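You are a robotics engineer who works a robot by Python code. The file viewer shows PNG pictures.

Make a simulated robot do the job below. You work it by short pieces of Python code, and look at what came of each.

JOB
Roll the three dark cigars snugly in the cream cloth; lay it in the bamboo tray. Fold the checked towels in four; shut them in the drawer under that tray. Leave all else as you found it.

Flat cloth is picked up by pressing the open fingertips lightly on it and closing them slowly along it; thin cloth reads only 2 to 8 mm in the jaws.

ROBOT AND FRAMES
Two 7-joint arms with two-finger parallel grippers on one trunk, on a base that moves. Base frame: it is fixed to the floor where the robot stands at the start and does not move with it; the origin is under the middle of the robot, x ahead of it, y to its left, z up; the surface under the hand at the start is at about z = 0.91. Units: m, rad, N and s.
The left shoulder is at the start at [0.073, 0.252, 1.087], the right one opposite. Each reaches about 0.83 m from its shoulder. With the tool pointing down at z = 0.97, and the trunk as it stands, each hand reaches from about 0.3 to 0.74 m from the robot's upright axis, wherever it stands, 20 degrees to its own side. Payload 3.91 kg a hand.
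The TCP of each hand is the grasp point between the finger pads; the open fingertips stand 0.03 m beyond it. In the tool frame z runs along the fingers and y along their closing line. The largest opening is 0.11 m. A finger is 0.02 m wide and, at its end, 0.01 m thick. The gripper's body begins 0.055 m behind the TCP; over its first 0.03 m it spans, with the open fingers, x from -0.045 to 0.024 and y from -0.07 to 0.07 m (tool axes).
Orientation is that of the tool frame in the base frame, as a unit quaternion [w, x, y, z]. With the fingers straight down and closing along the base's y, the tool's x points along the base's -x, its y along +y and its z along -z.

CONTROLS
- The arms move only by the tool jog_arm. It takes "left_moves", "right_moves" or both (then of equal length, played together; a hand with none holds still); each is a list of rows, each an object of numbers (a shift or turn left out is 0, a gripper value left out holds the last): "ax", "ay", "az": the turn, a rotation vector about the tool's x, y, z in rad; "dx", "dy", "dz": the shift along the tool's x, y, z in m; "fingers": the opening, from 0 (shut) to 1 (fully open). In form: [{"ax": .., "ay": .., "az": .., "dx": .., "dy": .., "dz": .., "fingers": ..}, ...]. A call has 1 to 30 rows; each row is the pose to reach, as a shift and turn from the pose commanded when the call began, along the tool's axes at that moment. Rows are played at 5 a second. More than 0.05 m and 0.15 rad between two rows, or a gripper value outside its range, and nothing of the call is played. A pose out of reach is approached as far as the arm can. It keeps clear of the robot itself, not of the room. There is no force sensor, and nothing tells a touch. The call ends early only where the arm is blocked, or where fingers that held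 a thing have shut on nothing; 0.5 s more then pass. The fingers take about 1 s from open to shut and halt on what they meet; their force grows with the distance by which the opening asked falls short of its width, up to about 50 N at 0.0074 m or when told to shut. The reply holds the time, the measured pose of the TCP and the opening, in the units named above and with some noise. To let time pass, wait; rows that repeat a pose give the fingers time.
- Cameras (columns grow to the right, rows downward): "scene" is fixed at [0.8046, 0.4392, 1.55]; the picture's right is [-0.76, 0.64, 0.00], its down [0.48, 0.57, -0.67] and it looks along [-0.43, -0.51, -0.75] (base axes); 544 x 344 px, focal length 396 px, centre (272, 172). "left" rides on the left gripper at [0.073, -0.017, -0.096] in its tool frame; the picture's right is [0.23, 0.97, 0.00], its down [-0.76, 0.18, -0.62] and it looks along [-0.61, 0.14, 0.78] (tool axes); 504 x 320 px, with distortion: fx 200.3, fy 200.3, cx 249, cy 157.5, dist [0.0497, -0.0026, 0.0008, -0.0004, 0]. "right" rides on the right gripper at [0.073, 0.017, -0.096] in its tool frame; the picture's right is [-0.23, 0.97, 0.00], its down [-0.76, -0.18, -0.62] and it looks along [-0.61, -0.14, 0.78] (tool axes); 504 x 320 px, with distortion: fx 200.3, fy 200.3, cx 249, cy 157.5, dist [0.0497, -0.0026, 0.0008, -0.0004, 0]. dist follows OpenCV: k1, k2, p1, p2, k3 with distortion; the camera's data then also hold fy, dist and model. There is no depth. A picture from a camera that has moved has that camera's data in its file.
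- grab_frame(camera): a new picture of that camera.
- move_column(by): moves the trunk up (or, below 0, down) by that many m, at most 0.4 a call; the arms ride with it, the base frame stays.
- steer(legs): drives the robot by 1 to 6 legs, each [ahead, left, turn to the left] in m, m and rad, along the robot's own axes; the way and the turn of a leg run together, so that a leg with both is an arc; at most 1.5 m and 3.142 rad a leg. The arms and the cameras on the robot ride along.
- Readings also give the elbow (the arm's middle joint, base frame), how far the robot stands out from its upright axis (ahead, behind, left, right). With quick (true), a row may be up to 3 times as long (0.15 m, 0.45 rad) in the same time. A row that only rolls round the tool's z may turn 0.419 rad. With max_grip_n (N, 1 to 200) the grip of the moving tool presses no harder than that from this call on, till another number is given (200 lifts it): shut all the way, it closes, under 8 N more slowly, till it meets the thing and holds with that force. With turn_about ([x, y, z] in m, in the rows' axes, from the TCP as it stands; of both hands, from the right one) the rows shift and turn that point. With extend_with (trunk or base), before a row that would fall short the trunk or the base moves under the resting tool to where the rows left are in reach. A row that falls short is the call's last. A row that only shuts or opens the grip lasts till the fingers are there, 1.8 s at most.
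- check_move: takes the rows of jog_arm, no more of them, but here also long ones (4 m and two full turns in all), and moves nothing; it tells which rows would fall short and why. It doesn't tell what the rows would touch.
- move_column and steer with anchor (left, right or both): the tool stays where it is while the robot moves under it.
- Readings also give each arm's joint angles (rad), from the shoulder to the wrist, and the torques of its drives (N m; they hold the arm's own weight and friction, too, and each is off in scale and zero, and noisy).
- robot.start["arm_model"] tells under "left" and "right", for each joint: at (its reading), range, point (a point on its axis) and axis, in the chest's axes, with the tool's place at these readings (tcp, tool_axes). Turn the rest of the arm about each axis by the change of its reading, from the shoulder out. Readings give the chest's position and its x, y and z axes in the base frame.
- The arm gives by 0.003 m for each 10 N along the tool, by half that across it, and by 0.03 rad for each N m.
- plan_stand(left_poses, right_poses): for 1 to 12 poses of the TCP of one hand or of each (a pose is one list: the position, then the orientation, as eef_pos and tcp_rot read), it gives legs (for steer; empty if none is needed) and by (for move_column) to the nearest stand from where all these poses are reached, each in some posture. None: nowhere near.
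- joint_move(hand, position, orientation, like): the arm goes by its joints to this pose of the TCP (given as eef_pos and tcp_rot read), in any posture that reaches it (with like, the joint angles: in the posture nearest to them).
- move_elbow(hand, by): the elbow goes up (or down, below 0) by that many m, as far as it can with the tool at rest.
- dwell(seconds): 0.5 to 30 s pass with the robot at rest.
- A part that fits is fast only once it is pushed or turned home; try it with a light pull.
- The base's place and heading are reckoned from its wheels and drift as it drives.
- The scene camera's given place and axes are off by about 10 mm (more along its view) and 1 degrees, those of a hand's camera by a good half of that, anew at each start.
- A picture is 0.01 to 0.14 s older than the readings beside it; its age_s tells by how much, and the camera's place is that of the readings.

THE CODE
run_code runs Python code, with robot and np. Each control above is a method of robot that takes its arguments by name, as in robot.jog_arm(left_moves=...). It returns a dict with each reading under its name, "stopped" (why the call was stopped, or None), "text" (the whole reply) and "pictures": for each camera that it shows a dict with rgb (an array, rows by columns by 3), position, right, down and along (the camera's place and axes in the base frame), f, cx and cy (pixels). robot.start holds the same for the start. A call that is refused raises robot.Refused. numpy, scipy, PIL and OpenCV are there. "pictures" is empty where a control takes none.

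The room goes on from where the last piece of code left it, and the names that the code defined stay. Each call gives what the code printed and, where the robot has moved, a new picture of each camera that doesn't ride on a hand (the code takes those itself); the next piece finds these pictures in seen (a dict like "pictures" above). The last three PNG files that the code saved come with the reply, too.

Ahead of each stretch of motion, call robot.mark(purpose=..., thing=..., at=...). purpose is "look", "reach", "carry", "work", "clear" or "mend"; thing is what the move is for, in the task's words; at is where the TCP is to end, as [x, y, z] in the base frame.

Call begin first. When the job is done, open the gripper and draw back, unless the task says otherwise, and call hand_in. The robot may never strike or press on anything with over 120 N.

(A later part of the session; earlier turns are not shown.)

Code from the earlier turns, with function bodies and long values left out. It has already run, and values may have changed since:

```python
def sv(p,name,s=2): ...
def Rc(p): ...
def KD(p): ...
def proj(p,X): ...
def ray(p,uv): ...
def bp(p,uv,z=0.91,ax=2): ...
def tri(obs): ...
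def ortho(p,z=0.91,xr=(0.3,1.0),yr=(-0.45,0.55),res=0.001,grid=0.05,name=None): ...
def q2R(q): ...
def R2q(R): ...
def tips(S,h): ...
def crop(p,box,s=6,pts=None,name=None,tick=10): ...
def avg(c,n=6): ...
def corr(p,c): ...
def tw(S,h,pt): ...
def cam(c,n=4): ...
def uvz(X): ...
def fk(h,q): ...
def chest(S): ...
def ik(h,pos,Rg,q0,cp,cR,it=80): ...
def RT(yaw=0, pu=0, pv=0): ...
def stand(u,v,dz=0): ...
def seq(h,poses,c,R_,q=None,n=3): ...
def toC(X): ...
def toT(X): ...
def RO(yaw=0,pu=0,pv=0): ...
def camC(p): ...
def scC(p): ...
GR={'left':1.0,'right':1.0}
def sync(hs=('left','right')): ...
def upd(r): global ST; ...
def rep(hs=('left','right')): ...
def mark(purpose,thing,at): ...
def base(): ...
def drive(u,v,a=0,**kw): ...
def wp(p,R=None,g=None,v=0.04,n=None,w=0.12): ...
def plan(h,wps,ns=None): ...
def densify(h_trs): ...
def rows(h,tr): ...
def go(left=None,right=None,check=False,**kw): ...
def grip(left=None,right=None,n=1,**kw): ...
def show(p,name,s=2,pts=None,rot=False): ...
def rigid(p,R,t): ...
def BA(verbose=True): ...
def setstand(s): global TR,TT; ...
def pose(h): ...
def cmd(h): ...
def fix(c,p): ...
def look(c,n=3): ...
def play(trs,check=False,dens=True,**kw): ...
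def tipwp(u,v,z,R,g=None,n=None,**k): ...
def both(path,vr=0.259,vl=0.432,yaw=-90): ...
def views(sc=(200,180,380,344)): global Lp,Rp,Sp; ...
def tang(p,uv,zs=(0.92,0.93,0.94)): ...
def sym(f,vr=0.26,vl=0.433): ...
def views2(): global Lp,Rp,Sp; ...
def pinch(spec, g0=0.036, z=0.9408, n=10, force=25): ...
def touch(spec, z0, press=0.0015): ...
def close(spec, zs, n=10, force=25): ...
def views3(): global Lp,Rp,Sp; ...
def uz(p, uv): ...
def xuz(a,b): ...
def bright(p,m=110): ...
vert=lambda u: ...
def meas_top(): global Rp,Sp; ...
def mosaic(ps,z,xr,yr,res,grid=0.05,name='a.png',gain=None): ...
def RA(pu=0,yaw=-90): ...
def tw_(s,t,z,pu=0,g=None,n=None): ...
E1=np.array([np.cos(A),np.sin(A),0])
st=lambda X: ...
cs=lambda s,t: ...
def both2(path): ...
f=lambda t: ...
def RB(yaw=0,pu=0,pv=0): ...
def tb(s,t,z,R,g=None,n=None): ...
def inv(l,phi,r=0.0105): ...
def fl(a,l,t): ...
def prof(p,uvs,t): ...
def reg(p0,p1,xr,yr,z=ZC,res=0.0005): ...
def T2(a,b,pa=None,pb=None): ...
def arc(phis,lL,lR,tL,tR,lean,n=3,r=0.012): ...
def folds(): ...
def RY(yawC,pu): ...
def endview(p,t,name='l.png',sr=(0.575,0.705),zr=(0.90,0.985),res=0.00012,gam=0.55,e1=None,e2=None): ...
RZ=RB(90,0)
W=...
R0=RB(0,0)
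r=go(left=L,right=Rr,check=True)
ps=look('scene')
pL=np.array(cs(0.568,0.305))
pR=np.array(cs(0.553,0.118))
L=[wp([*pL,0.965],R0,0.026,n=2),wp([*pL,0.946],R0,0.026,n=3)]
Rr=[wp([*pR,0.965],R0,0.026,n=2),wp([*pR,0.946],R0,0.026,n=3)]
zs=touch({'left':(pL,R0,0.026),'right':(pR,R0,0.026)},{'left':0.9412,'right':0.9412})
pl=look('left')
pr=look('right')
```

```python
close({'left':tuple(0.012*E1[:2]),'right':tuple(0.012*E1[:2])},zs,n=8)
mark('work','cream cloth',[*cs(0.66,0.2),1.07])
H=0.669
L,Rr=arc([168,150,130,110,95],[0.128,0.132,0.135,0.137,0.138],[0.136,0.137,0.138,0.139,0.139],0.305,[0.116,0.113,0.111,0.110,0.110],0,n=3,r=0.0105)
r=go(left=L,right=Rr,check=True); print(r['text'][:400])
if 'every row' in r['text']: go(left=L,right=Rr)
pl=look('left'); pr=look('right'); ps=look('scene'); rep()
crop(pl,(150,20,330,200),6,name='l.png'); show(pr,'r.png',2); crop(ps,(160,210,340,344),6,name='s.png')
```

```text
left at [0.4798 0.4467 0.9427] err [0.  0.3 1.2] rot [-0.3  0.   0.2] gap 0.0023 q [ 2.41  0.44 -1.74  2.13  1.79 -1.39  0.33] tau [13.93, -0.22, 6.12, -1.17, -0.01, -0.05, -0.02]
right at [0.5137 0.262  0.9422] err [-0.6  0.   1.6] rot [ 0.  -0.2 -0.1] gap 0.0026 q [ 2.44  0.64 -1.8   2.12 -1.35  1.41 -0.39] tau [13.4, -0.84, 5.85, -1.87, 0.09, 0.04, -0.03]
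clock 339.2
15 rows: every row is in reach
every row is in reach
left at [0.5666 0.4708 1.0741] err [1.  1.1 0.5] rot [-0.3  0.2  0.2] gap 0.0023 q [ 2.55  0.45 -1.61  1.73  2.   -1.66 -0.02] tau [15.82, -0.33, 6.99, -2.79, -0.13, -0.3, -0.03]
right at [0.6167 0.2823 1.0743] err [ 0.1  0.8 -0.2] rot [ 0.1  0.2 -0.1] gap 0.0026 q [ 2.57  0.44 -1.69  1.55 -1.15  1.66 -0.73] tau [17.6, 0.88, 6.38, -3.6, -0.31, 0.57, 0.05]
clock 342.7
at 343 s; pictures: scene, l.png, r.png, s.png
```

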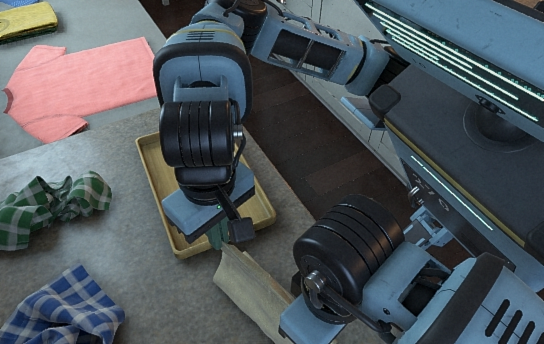

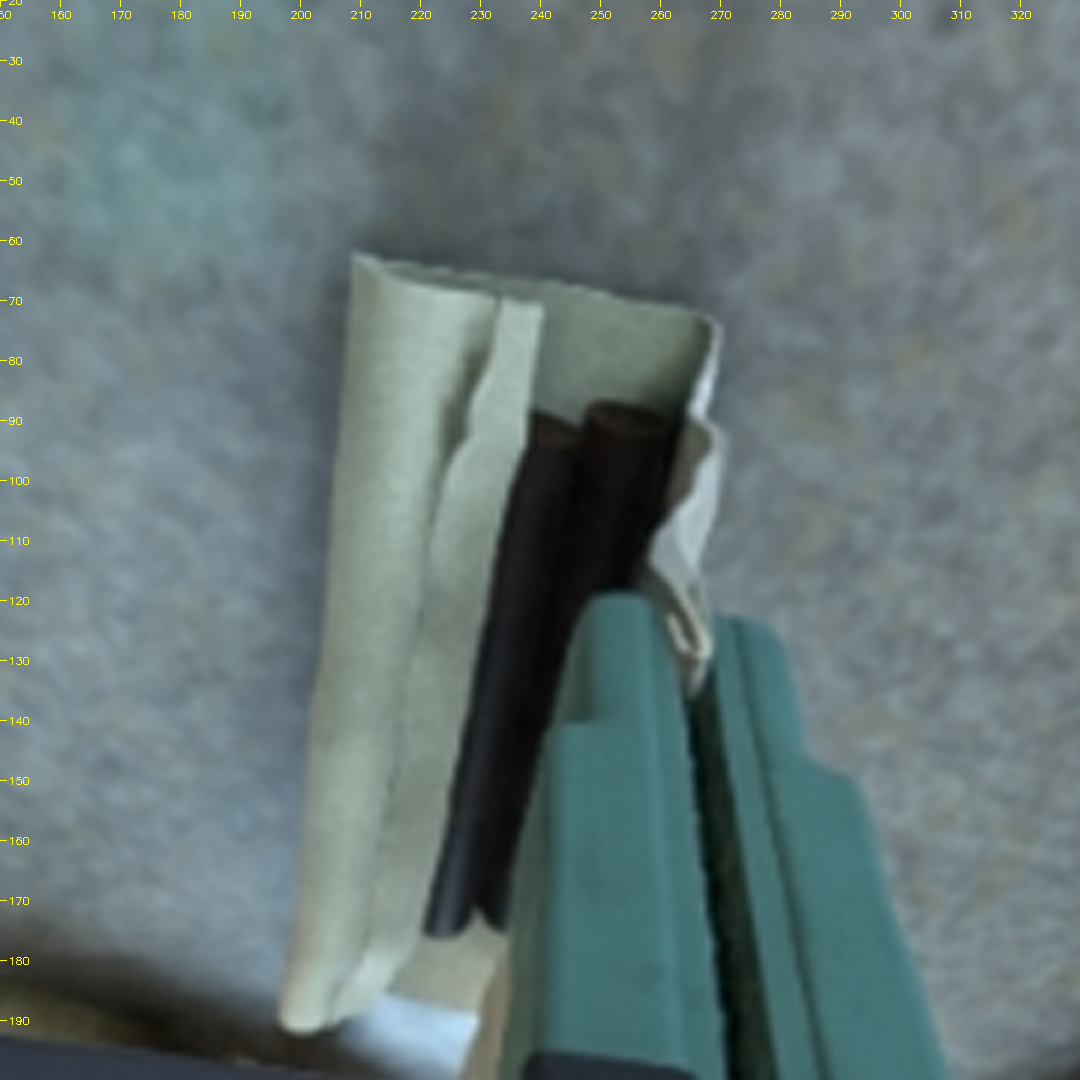

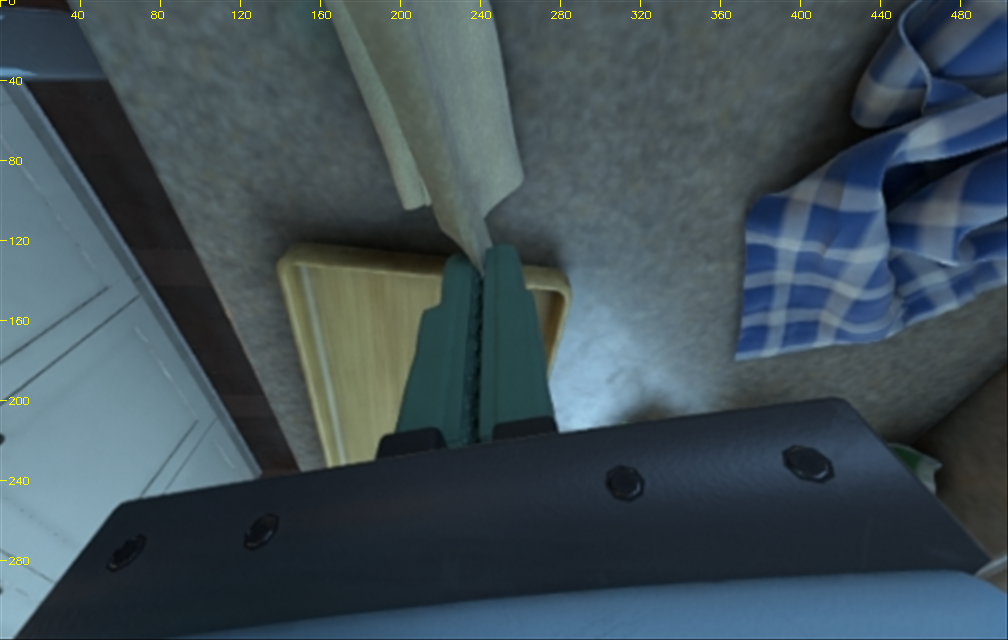

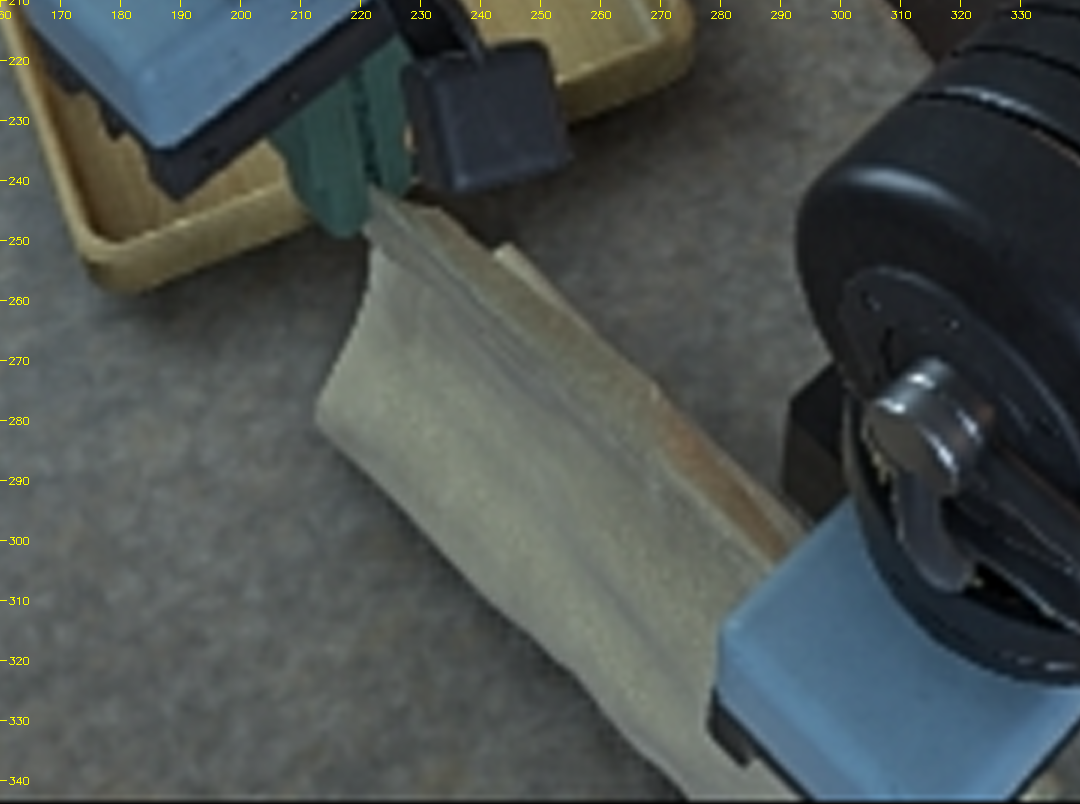

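```python
print('rear L',st(bp(pl,[[208,63],[205,110],[202,145],[197,190]],0.921)),'front L',st(bp(pl,[[270,75]],0.918)))
print('flap fold',st(bp(pl,[[240,71],[235,105],[228,140],[221,172]],0.932)))
print('cigs',st(bp(pl,[[254,89],[241,91],[225,174],[233,173]],0.9217)))
print('front S',st(bp(ps,[[212.5,279],[240,309],[274,343]],0.92)))
print('R',st(bp(pr,[[261,90],[246,0]],0.921)),st(bp(pr,[[201,103],[166,0]],0.921)))
```

```text
rear L [[0.6121, 0.3098], [0.6133, 0.2511], [0.6137, 0.1928], [0.6127, 0.0899]] front L [[0.6854, 0.3122]]
flap fold [[0.649, 0.3127], [0.6506, 0.2719], [0.6502, 0.218], [0.6489, 0.1542]]
cigs [[0.6702, 0.293], [0.655, 0.287], [0.6563, 0.1413], [0.6692, 0.1465]]
front S [[0.6847, 0.0955], [0.6861, 0.167], [0.6844, 0.243]]
R [[0.685, 0.0961], [0.6867, 0.1815]] [[0.6081, 0.0969], [0.614, 0.1974]]
at 343 s; pictures: none, as the robot has not moved
```

```python
H=0.660
L,Rr=arc([100],0.154,0.155,0.305,0.110,0,n=5,r=0.0105)
go(left=L,right=Rr)
pl=look('left'); pr=look('right'); ps=look('scene'); rep()
crop(pl,(150,20,330,200),6,name='l.png'); show(pr,'r.png',2); crop(ps,(160,210,340,344),6,name='s.png')
```

```text
left at [0.5449 0.4648 1.088 ] err [0.7 0.9 0. ] rot [-0.4  0.1  0.2] gap 0.0023 q [ 2.58  0.45 -1.58  1.78  2.03 -1.67  0.04] tau [16.05, -0.59, 7.01, -3.12, 0.08, -0.51, 0.05]
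right at [0.5953 0.2764 1.0888] err [ 0.1  0.7 -0.1] rot [ 0.1  0.2 -0.1] gap 0.0026 q [ 2.6   0.48 -1.66  1.62 -1.12  1.69 -0.68] tau [16.9, 0.27, 6.83, -3.4, -0.24, 0.68, 0.09]
clock 344.5
at 345 s; pictures: scene, l.png, r.png, s.png
```

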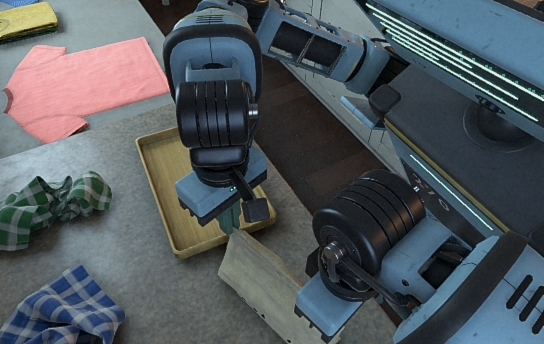

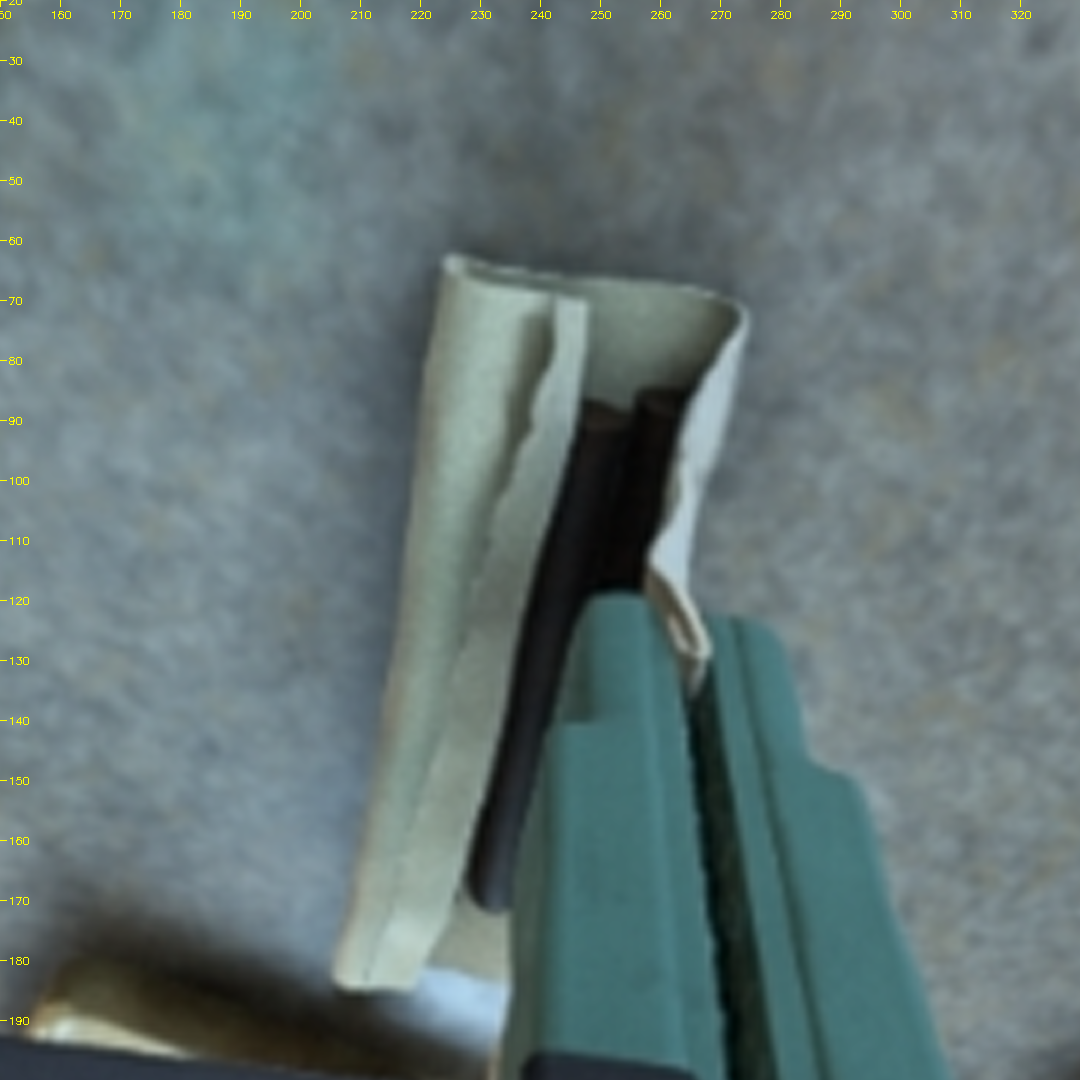

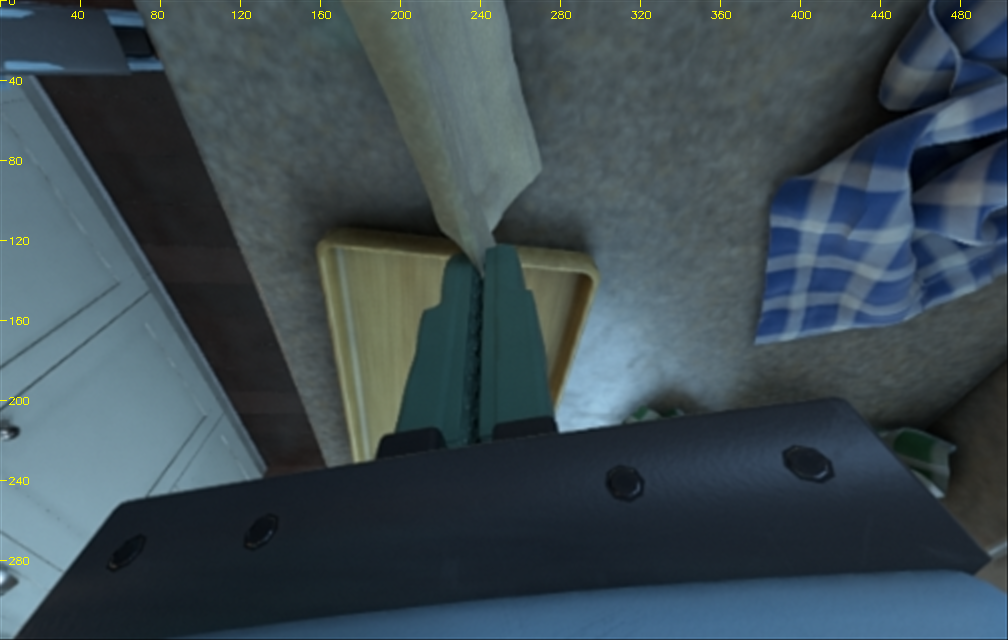

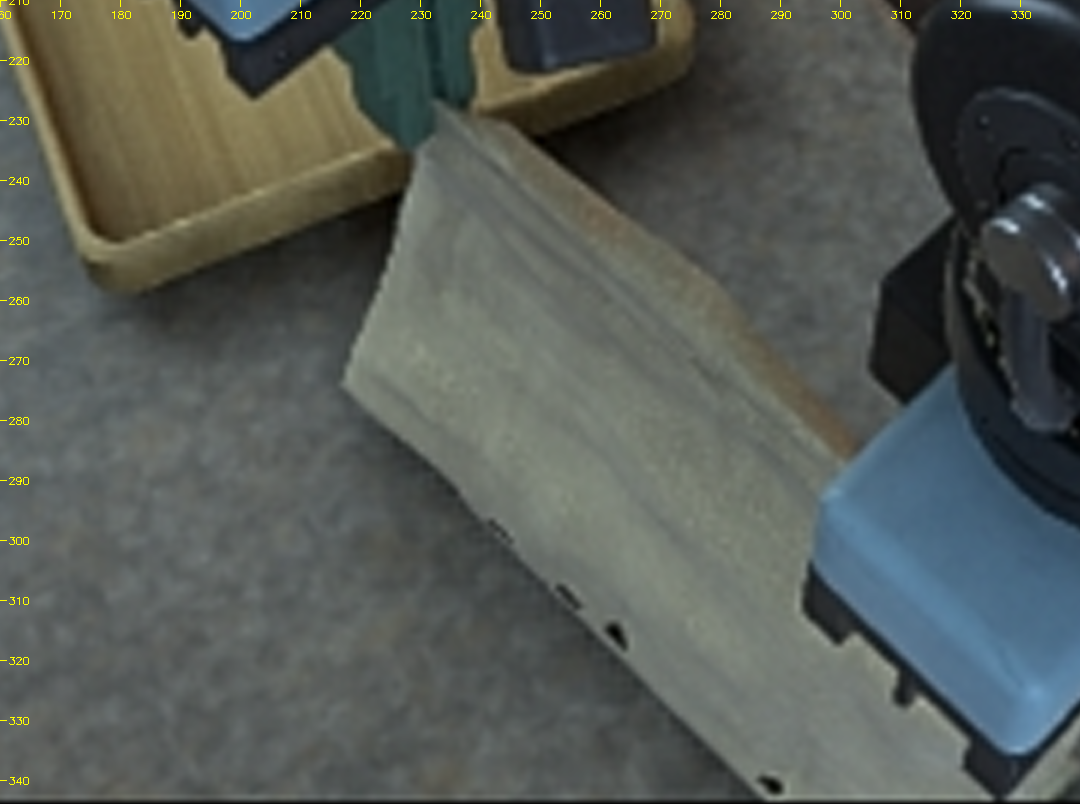

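```python
print('rear L',st(bp(pl,[[224,64],[218,110],[214,145],[206,183]],0.921)),'front L',st(bp(pl,[[274,72]],0.918)))
print('flap fold',st(bp(pl,[[247.5,70],[242,105],[234,140],[226,170]],0.932)))
print('cigs',st(bp(pl,[[261,87],[250,89],[232,170]],0.9217)))
print('front S',st(bp(ps,[[217,274],[245,300],[286,343]],0.92)))
```

```text
rear L [[0.6069, 0.3085], [0.6071, 0.2472], [0.6084, 0.1856], [0.6038, 0.0954]] front L [[0.6694, 0.3124]]
flap fold [[0.6356, 0.3112], [0.6379, 0.2669], [0.6372, 0.2096], [0.6346, 0.1463]]
cigs [[0.6578, 0.292], [0.6444, 0.2863], [0.6455, 0.1391]]
front S [[0.6733, 0.0938], [0.6702, 0.1616], [0.6714, 0.2559]]
at 345 s; pictures: none, as the robot has not moved
```

```python
mark('work','cream cloth',[*cs(0.55,0.2),0.96])
L,Rr=arc([118,136,153,168],0.152,0.153,0.305,0.110,[-5,-8,-8,-6],n=3,r=0.0105)
L.append(tb(0.544,0.305,0.928,RB(0,-5),0,3)); Rr.append(tb(0.543,0.110,0.928,RB(0,-5),0,3))
r=go(left=L,right=Rr,check=True); print(r['text'][:400])
if 'every row' in r['text']: go(left=L,right=Rr)
pl=look('left'); pr=look('right'); ps=look('scene'); rep()
crop(pl,(210,40,410,200),6,name='l.png'); show(pr,'r.png',2); crop(ps,(200,210,380,344),6,name='s.png')
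```

```text
15 rows: every row is in reach
every row is in reach
left at [0.4422 0.4363 0.9585] err [-0.3  0.1  0.6] rot [-0.2  0.1  0.1] gap 0.0023 q [ 2.5   0.38 -1.72  2.25  1.78 -1.38  0.52] tau [13.12, -0.3, 5.72, -1.48, 0.25, -0.53, -0.02]
right at [0.4926 0.249  0.958 ] err [-0.1  1.2  0.1] rot [ 0.1 -0.   0.3] gap 0.0026 q [ 2.51  0.71 -1.79  2.26 -1.39  1.39 -0.32] tau [14.31, 0.66, 6.18, -2.54, -0.22, 1.06, -0.05]
clock 348.2
at 348 s; pictures: scene, l.png, r.png, s.png
```

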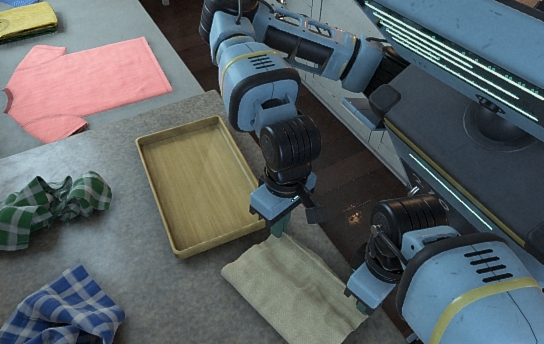

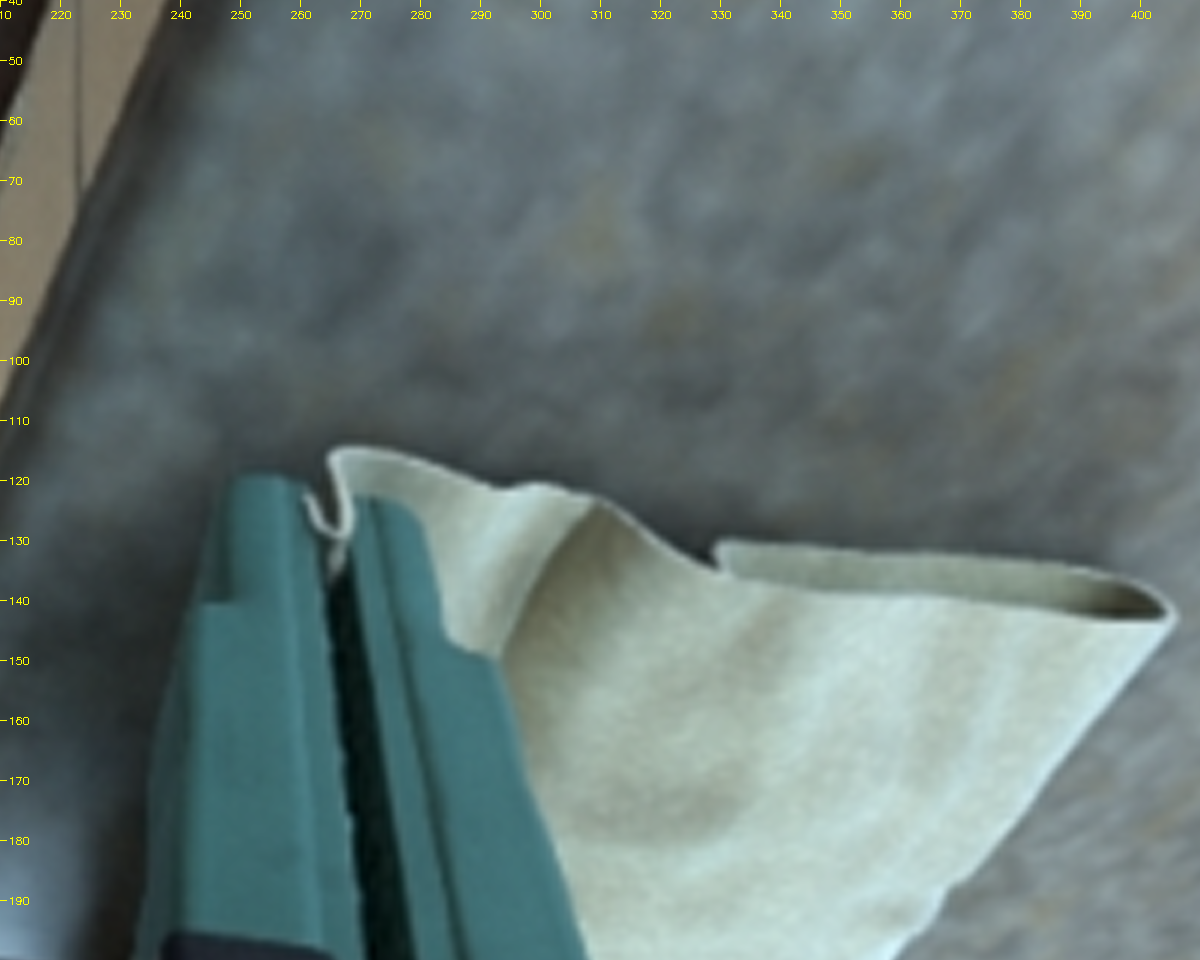

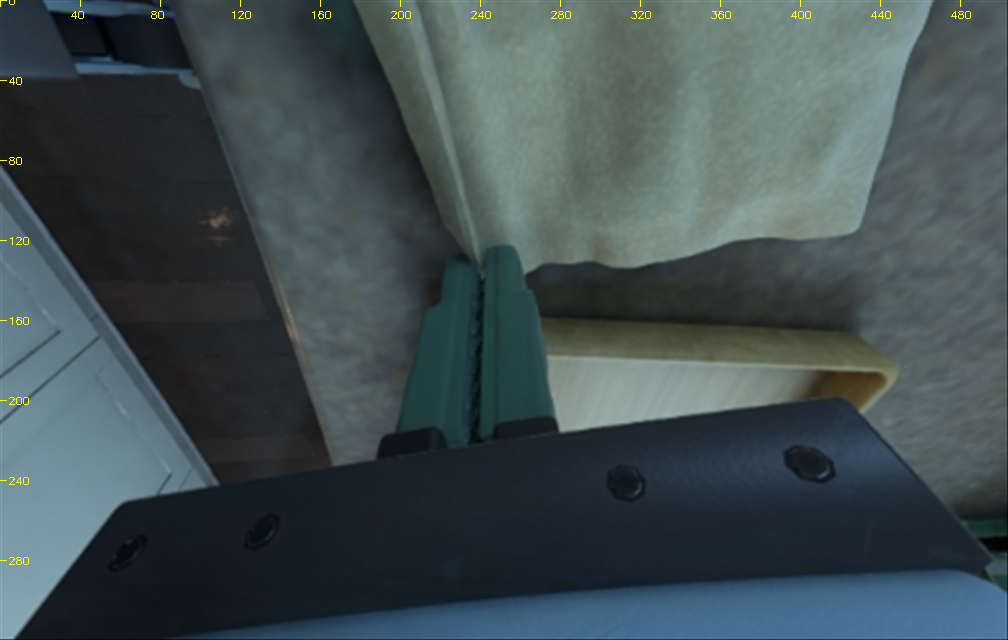

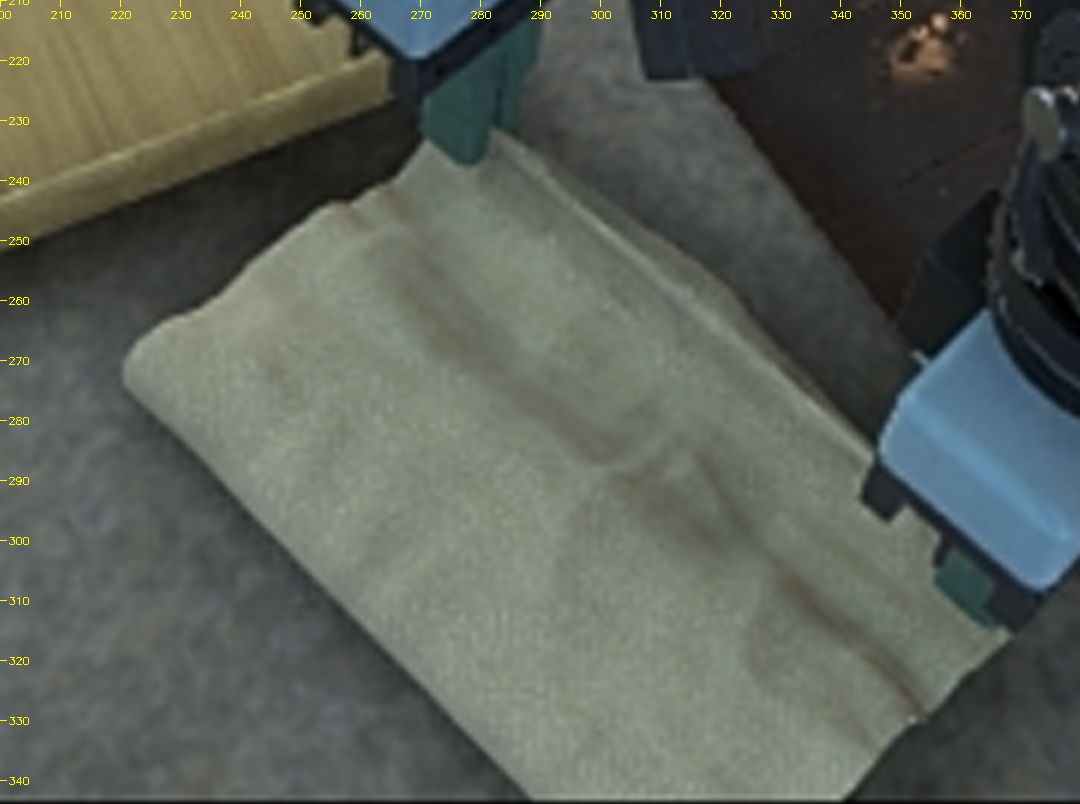

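```python
print(st(bp(pl,[[329,131],[406,142]],0.9165)),st(bp(pl,[[406,142],[380,175],[358,200]],0.921)))
print('front S',st(bp(ps,[[220.5,272],[250,304],[288,343]],0.921)))
print('front R',st(bp(pr,[[430,112],[440,70],[465,5]],0.921)))
```

```text
[[0.6027, 0.3086], [0.677, 0.309]] [[0.6714, 0.3113], [0.6746, 0.2719], [0.6748, 0.233]]
front S [[0.6669, 0.0955], [0.6692, 0.1726], [0.6694, 0.2582]]
front R [[0.6784, 0.09], [0.6744, 0.1206], [0.6745, 0.1535]]
at 348 s; pictures: none, as the robot has not moved
```

```python
mark('reach','cream cloth roll',[*cs(0.608,0.21),0.945])
L=[tb(0.544,0.305,0.929,RB(0,-5),0.016,3),tb(0.542,0.305,0.955,R0,0.02,2),tb(0.585,0.303,0.962,R0,0.028,2),tb(0.607,0.302,0.945,R0,0.028,2)]
Rr=[tb(0.543,0.110,0.929,RB(0,-5),0.016,3),tb(0.541,0.110,0.955,R0,0.02,2),tb(0.583,0.114,0.962,R0,0.03,2),tb(0.603,0.116,0.945,R0,0.03,2)]
r=go(left=L,right=Rr,check=True); print(r['text'][:400])
if 'every row' in r['text']: go(left=L,right=Rr)
pl=look('left'); pr=look('right'); ps=look('scene'); rep()
crop(pl,(170,40,370,200),6,name='l.png'); show(pr,'r.png',2); crop(ps,(200,210,380,344),6,name='s.png')
```

```text
9 rows: every row is in reach
every row is in reach
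left at [0.5072 0.4512 0.9751] err [0.6 0.6 0.1] rot [ 0.1  0.4 -0. ] gap 0.0278 q [ 2.45  0.45 -1.71  2.02  1.86 -1.46  0.22] tau [15.34, -1.07, 7.43, -2.15, -0.12, 0.15, 0.02]
right at [0.5517 0.2708 0.9745] err [ 0.2  0.8 -0.5] rot [-0.2  0.1  0.2] gap 0.0302 q [ 2.48  0.58 -1.78  1.95 -1.27  1.47 -0.51] tau [15.93, -0.91, 7.0, -2.06, -0.09, 0.03, 0.05]
clock 350.9
at 351 s; pictures: scene, l.png, r.png, s.png
```

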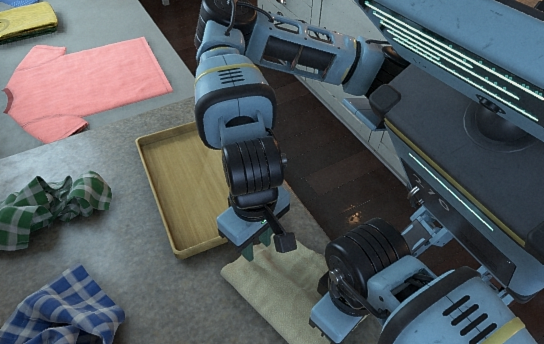

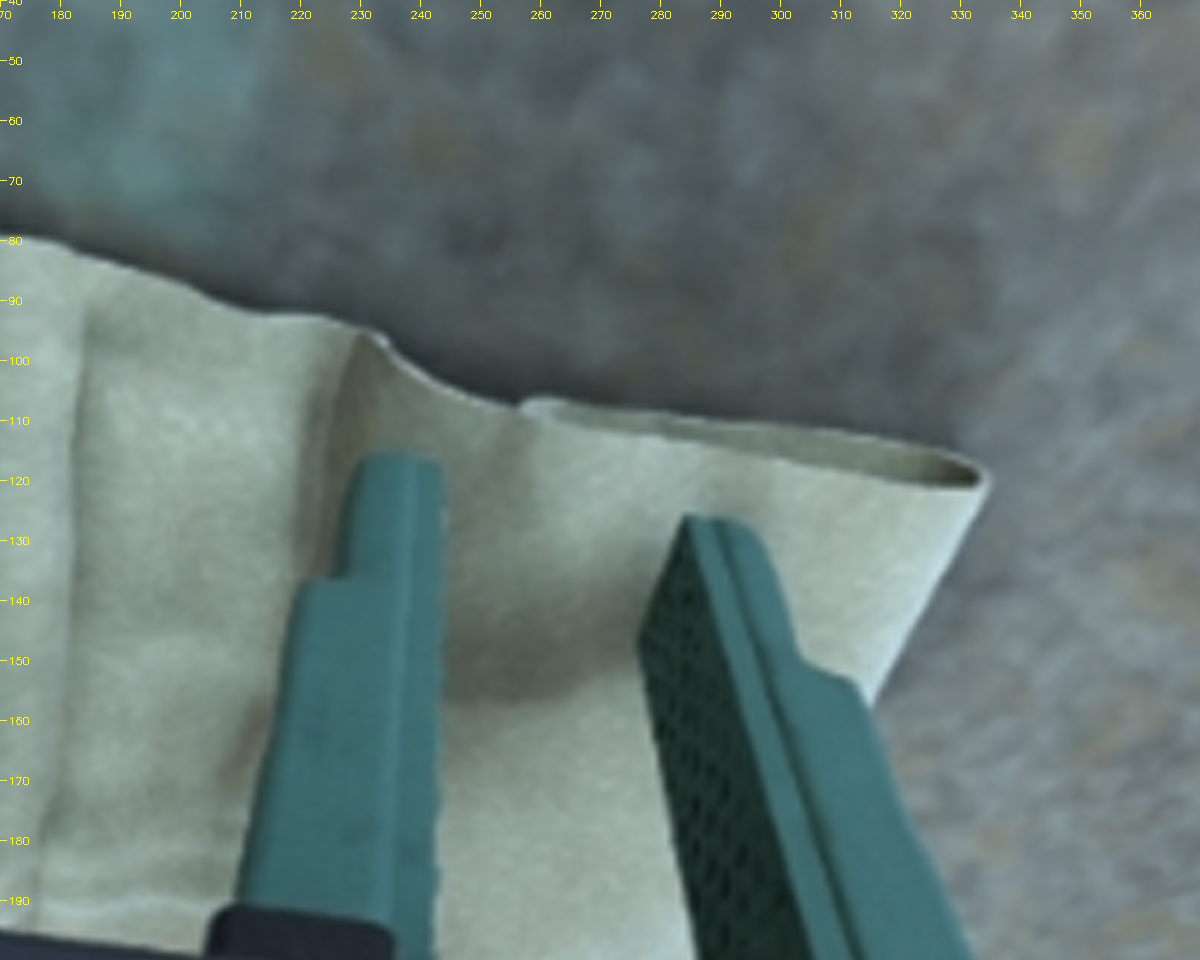

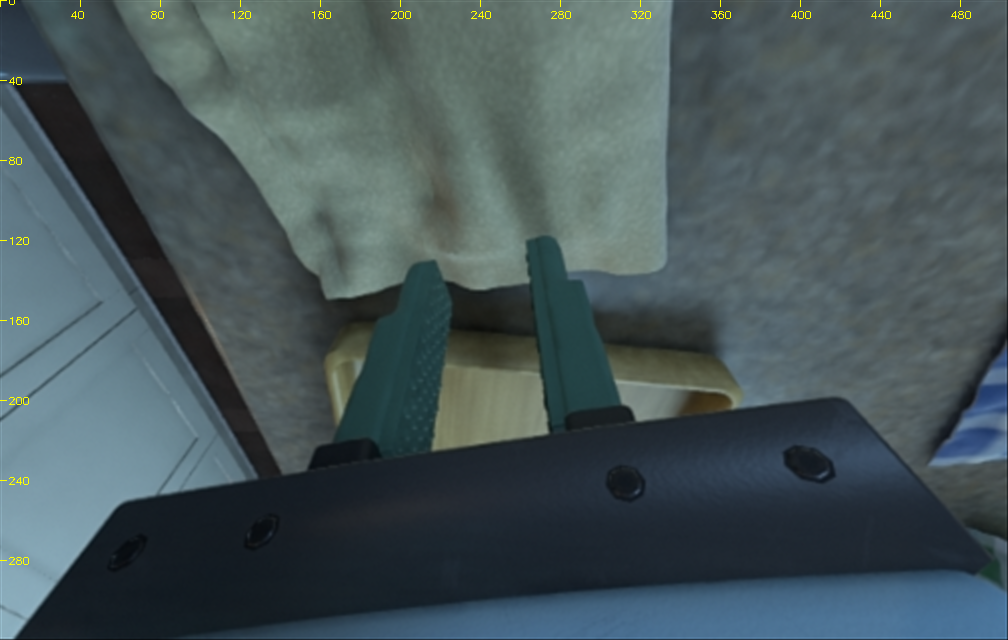

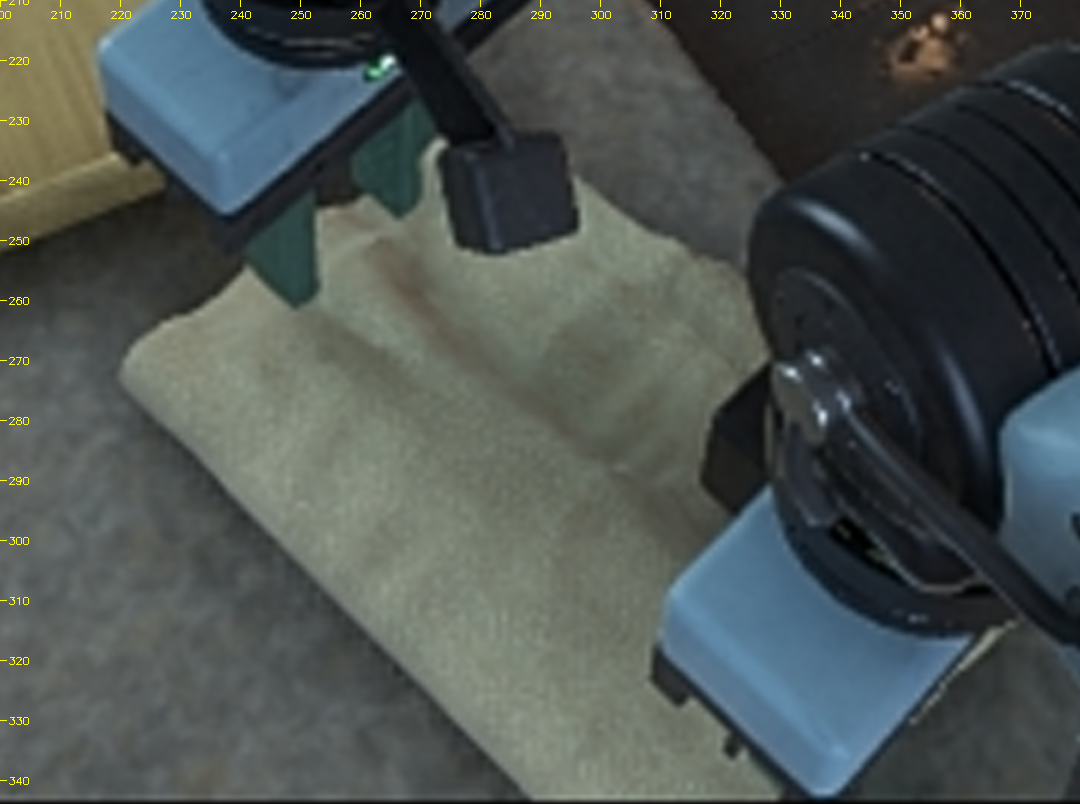

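```python
print(st(bp(pl,[[257,107],[335,119]],0.9165)))
pL=np.array(cs(0.610,0.302)); pR=np.array(cs(0.604,0.116))
go(left=[wp([*pL,0.947],R0,0.03,n=4)],right=[wp([*pR,0.947],R0,0.034,n=4)])
zs=touch({'left':(pL,R0,0.03),'right':(pR,R0,0.034)},{'left':0.943,'right':0.943}); print(zs)
pl=look('left'); pr=look('right')
crop(pl,(190,60,370,200),6,name='l.png'); crop(pr,(150,30,380,180),5,name='r.png')
```

```text
[[0.604, 0.3091], [0.6712, 0.3125]]
left cmd 0.9430 give 2.0 mm
right cmd 0.9430 give 1.6 mm
{'left': np.float64(0.9434634731921516), 'right': np.float64(0.9431253657295114)}
at 354 s; pictures: scene, l.png, r.png
```

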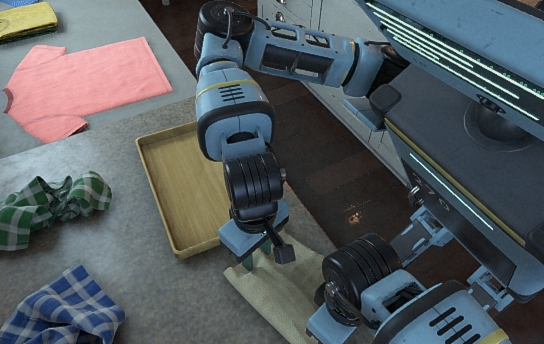

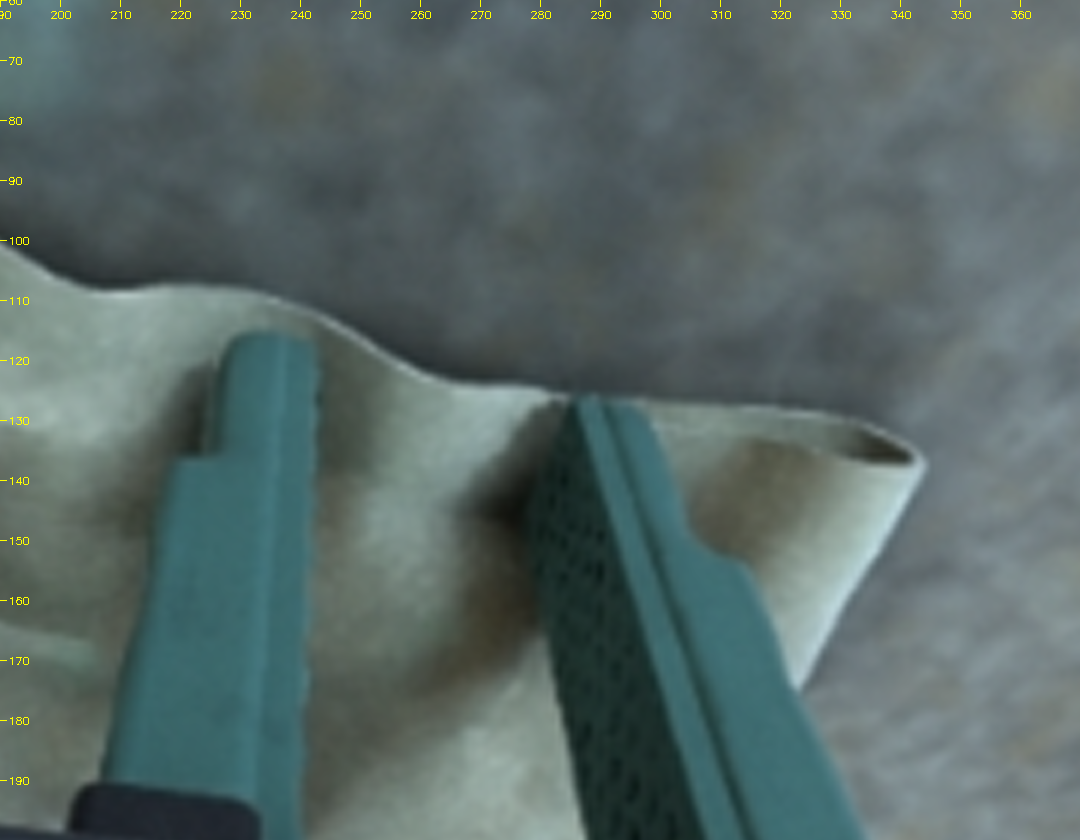

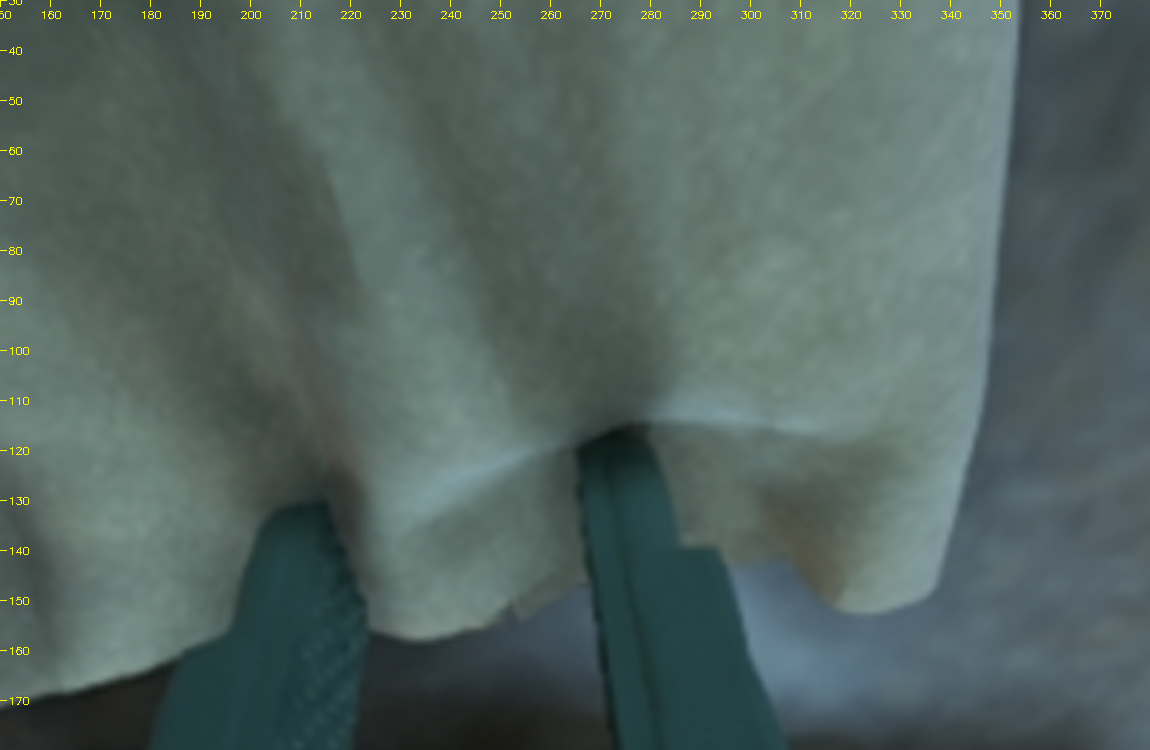

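```python
close({'left':tuple(0.006*E1[:2]),'right':tuple(0.008*E1[:2])},zs,n=8)
mark('carry','cream cloth roll',[0.55,0.056,0.96])
L=[tb(0.622,0.302,0.935,R0,0,3),tb(0.637,0.302,0.958,R0,0,3)]; Rr=[tb(0.619,0.116,0.935,R0,0,3),tb(0.636,0.116,0.958,R0,0,3)]
go(left=L,right=Rr)
pl=look('left'); pr=look('right'); ps=look('scene'); rep()
crop(pl,(170,40,370,200),6,name='l.png'); show(pr,'r.png',2); crop(ps,(200,210,380,344),6,name='s.png')
```

```text
STOPPED stopped in row 6 (right hand): the held thing left the tool; the commanded pose is now the measured one
clock: 356.6
left_eef_pos: [0.5912, 0.352, 0.9432]
left_tcp_rot: [0.003, 0.68, 0.733, -0.001]
left_finger_gap: 0.0113
left_joint angles: [2.393, 0.457, -1.74, 2.03, 1.784, -1.419, 0.225]
left_joint torques: [14.95, -0.37, 7.11, -1.0, -0.07, 0.09, 0.04]
left_elbow: [0.607, 0.6589, 1.172]
right_eef_pos: [0.5996, 0.1604, 0.9483]
right_tcp_rot: [-0.001, 0.68, 0.733, -0.003]
right_finger_gap: 0.0084
right_joint angles: [2.424, 0.571, -1.799, 1.943, -1.333, 1.431, -0.506]
right_joint torques: [15.79, -0.76, 7.18, -1.82, 0.0, 0.2, -0.03]
right_elbow: [0.4471, -0.1039, 1.1751]
left joints allow a turn about the tool's z of: [3.142, -2.967]
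right joints allow a turn about the tool's z of: [3.84, -2.443]
trunk travel left (down, up): [-0.352, 0.162]
robot x, y, heading: [0.1688, 0.3596, -0.188]
stands out: [0.52, 0.31, 0.43, 0.48]
chest position: [0.2264, 0.3509, 1.0983]
chest axes: [[0.8463, -0.158, -0.5088], [0.1836, 0.983, 0.0], [0.5001, -0.0934, 0.8609]]
stopped in row 6 (right hand): the held thing left the tool; the commanded pose is now the measured one
Traceback (most recent call last):
  File "code152", line 1, in <module>
    close({'left':tuple(0.006*E1[:2]),'right':tuple(0.008*E1[:2])},zs,n=8)
    ~~~~~^^^^^^^^^^^^^^^^^^^^^^^^^^^^^^^^^^^^^^^^^^^^^^^^^^^^^^^^^^^^^^^^^
  File "code29", line 19, in close
    play(tr,max_grip_n=force); rep(list(spec))
    ~~~~^^^^^^^^^^^^^^^^^^^^^
  File "code12", line 28, in play
    sync(list(trs)); raise RuntimeError('move ended short')
                     ^^^^^^^^^^^^^^^^^^^^^^^^^^^^^^^^^^^^^^
RuntimeError: move ended short
at 357 s; pictures: scene
```

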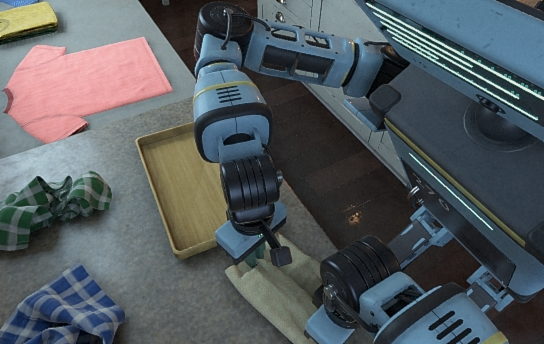

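```python
pl=look('left'); pr=look('right'); ps=look('scene'); rep(); print(GR)
crop(pl,(190,60,370,200),6,name='l.png'); crop(pr,(150,30,380,180),5,name='r.png'); crop(ps,(200,210,380,344),6,name='s.png')
```

```text
left at [0.5134 0.4529 0.9457] err [0. 0. 0.] rot [0. 0. 0.] gap 0.0113 q [ 2.39  0.46 -1.74  2.03  1.78 -1.42  0.22] tau [14.95, -0.37, 7.11, -1.0, -0.07, 0.09, 0.04]
right at [0.5577 0.2717 0.9457] err [0. 0. 0.] rot [0. 0. 0.] gap 0.0084 q [ 2.42  0.57 -1.8   1.94 -1.33  1.43 -0.51] tau [15.79, -0.76, 7.18, -1.82, 0.0, 0.2, -0.03]
clock 356.6
{'left': 0.0, 'right': 0.0}
at 357 s; pictures: l.png, r.png, s.png
```

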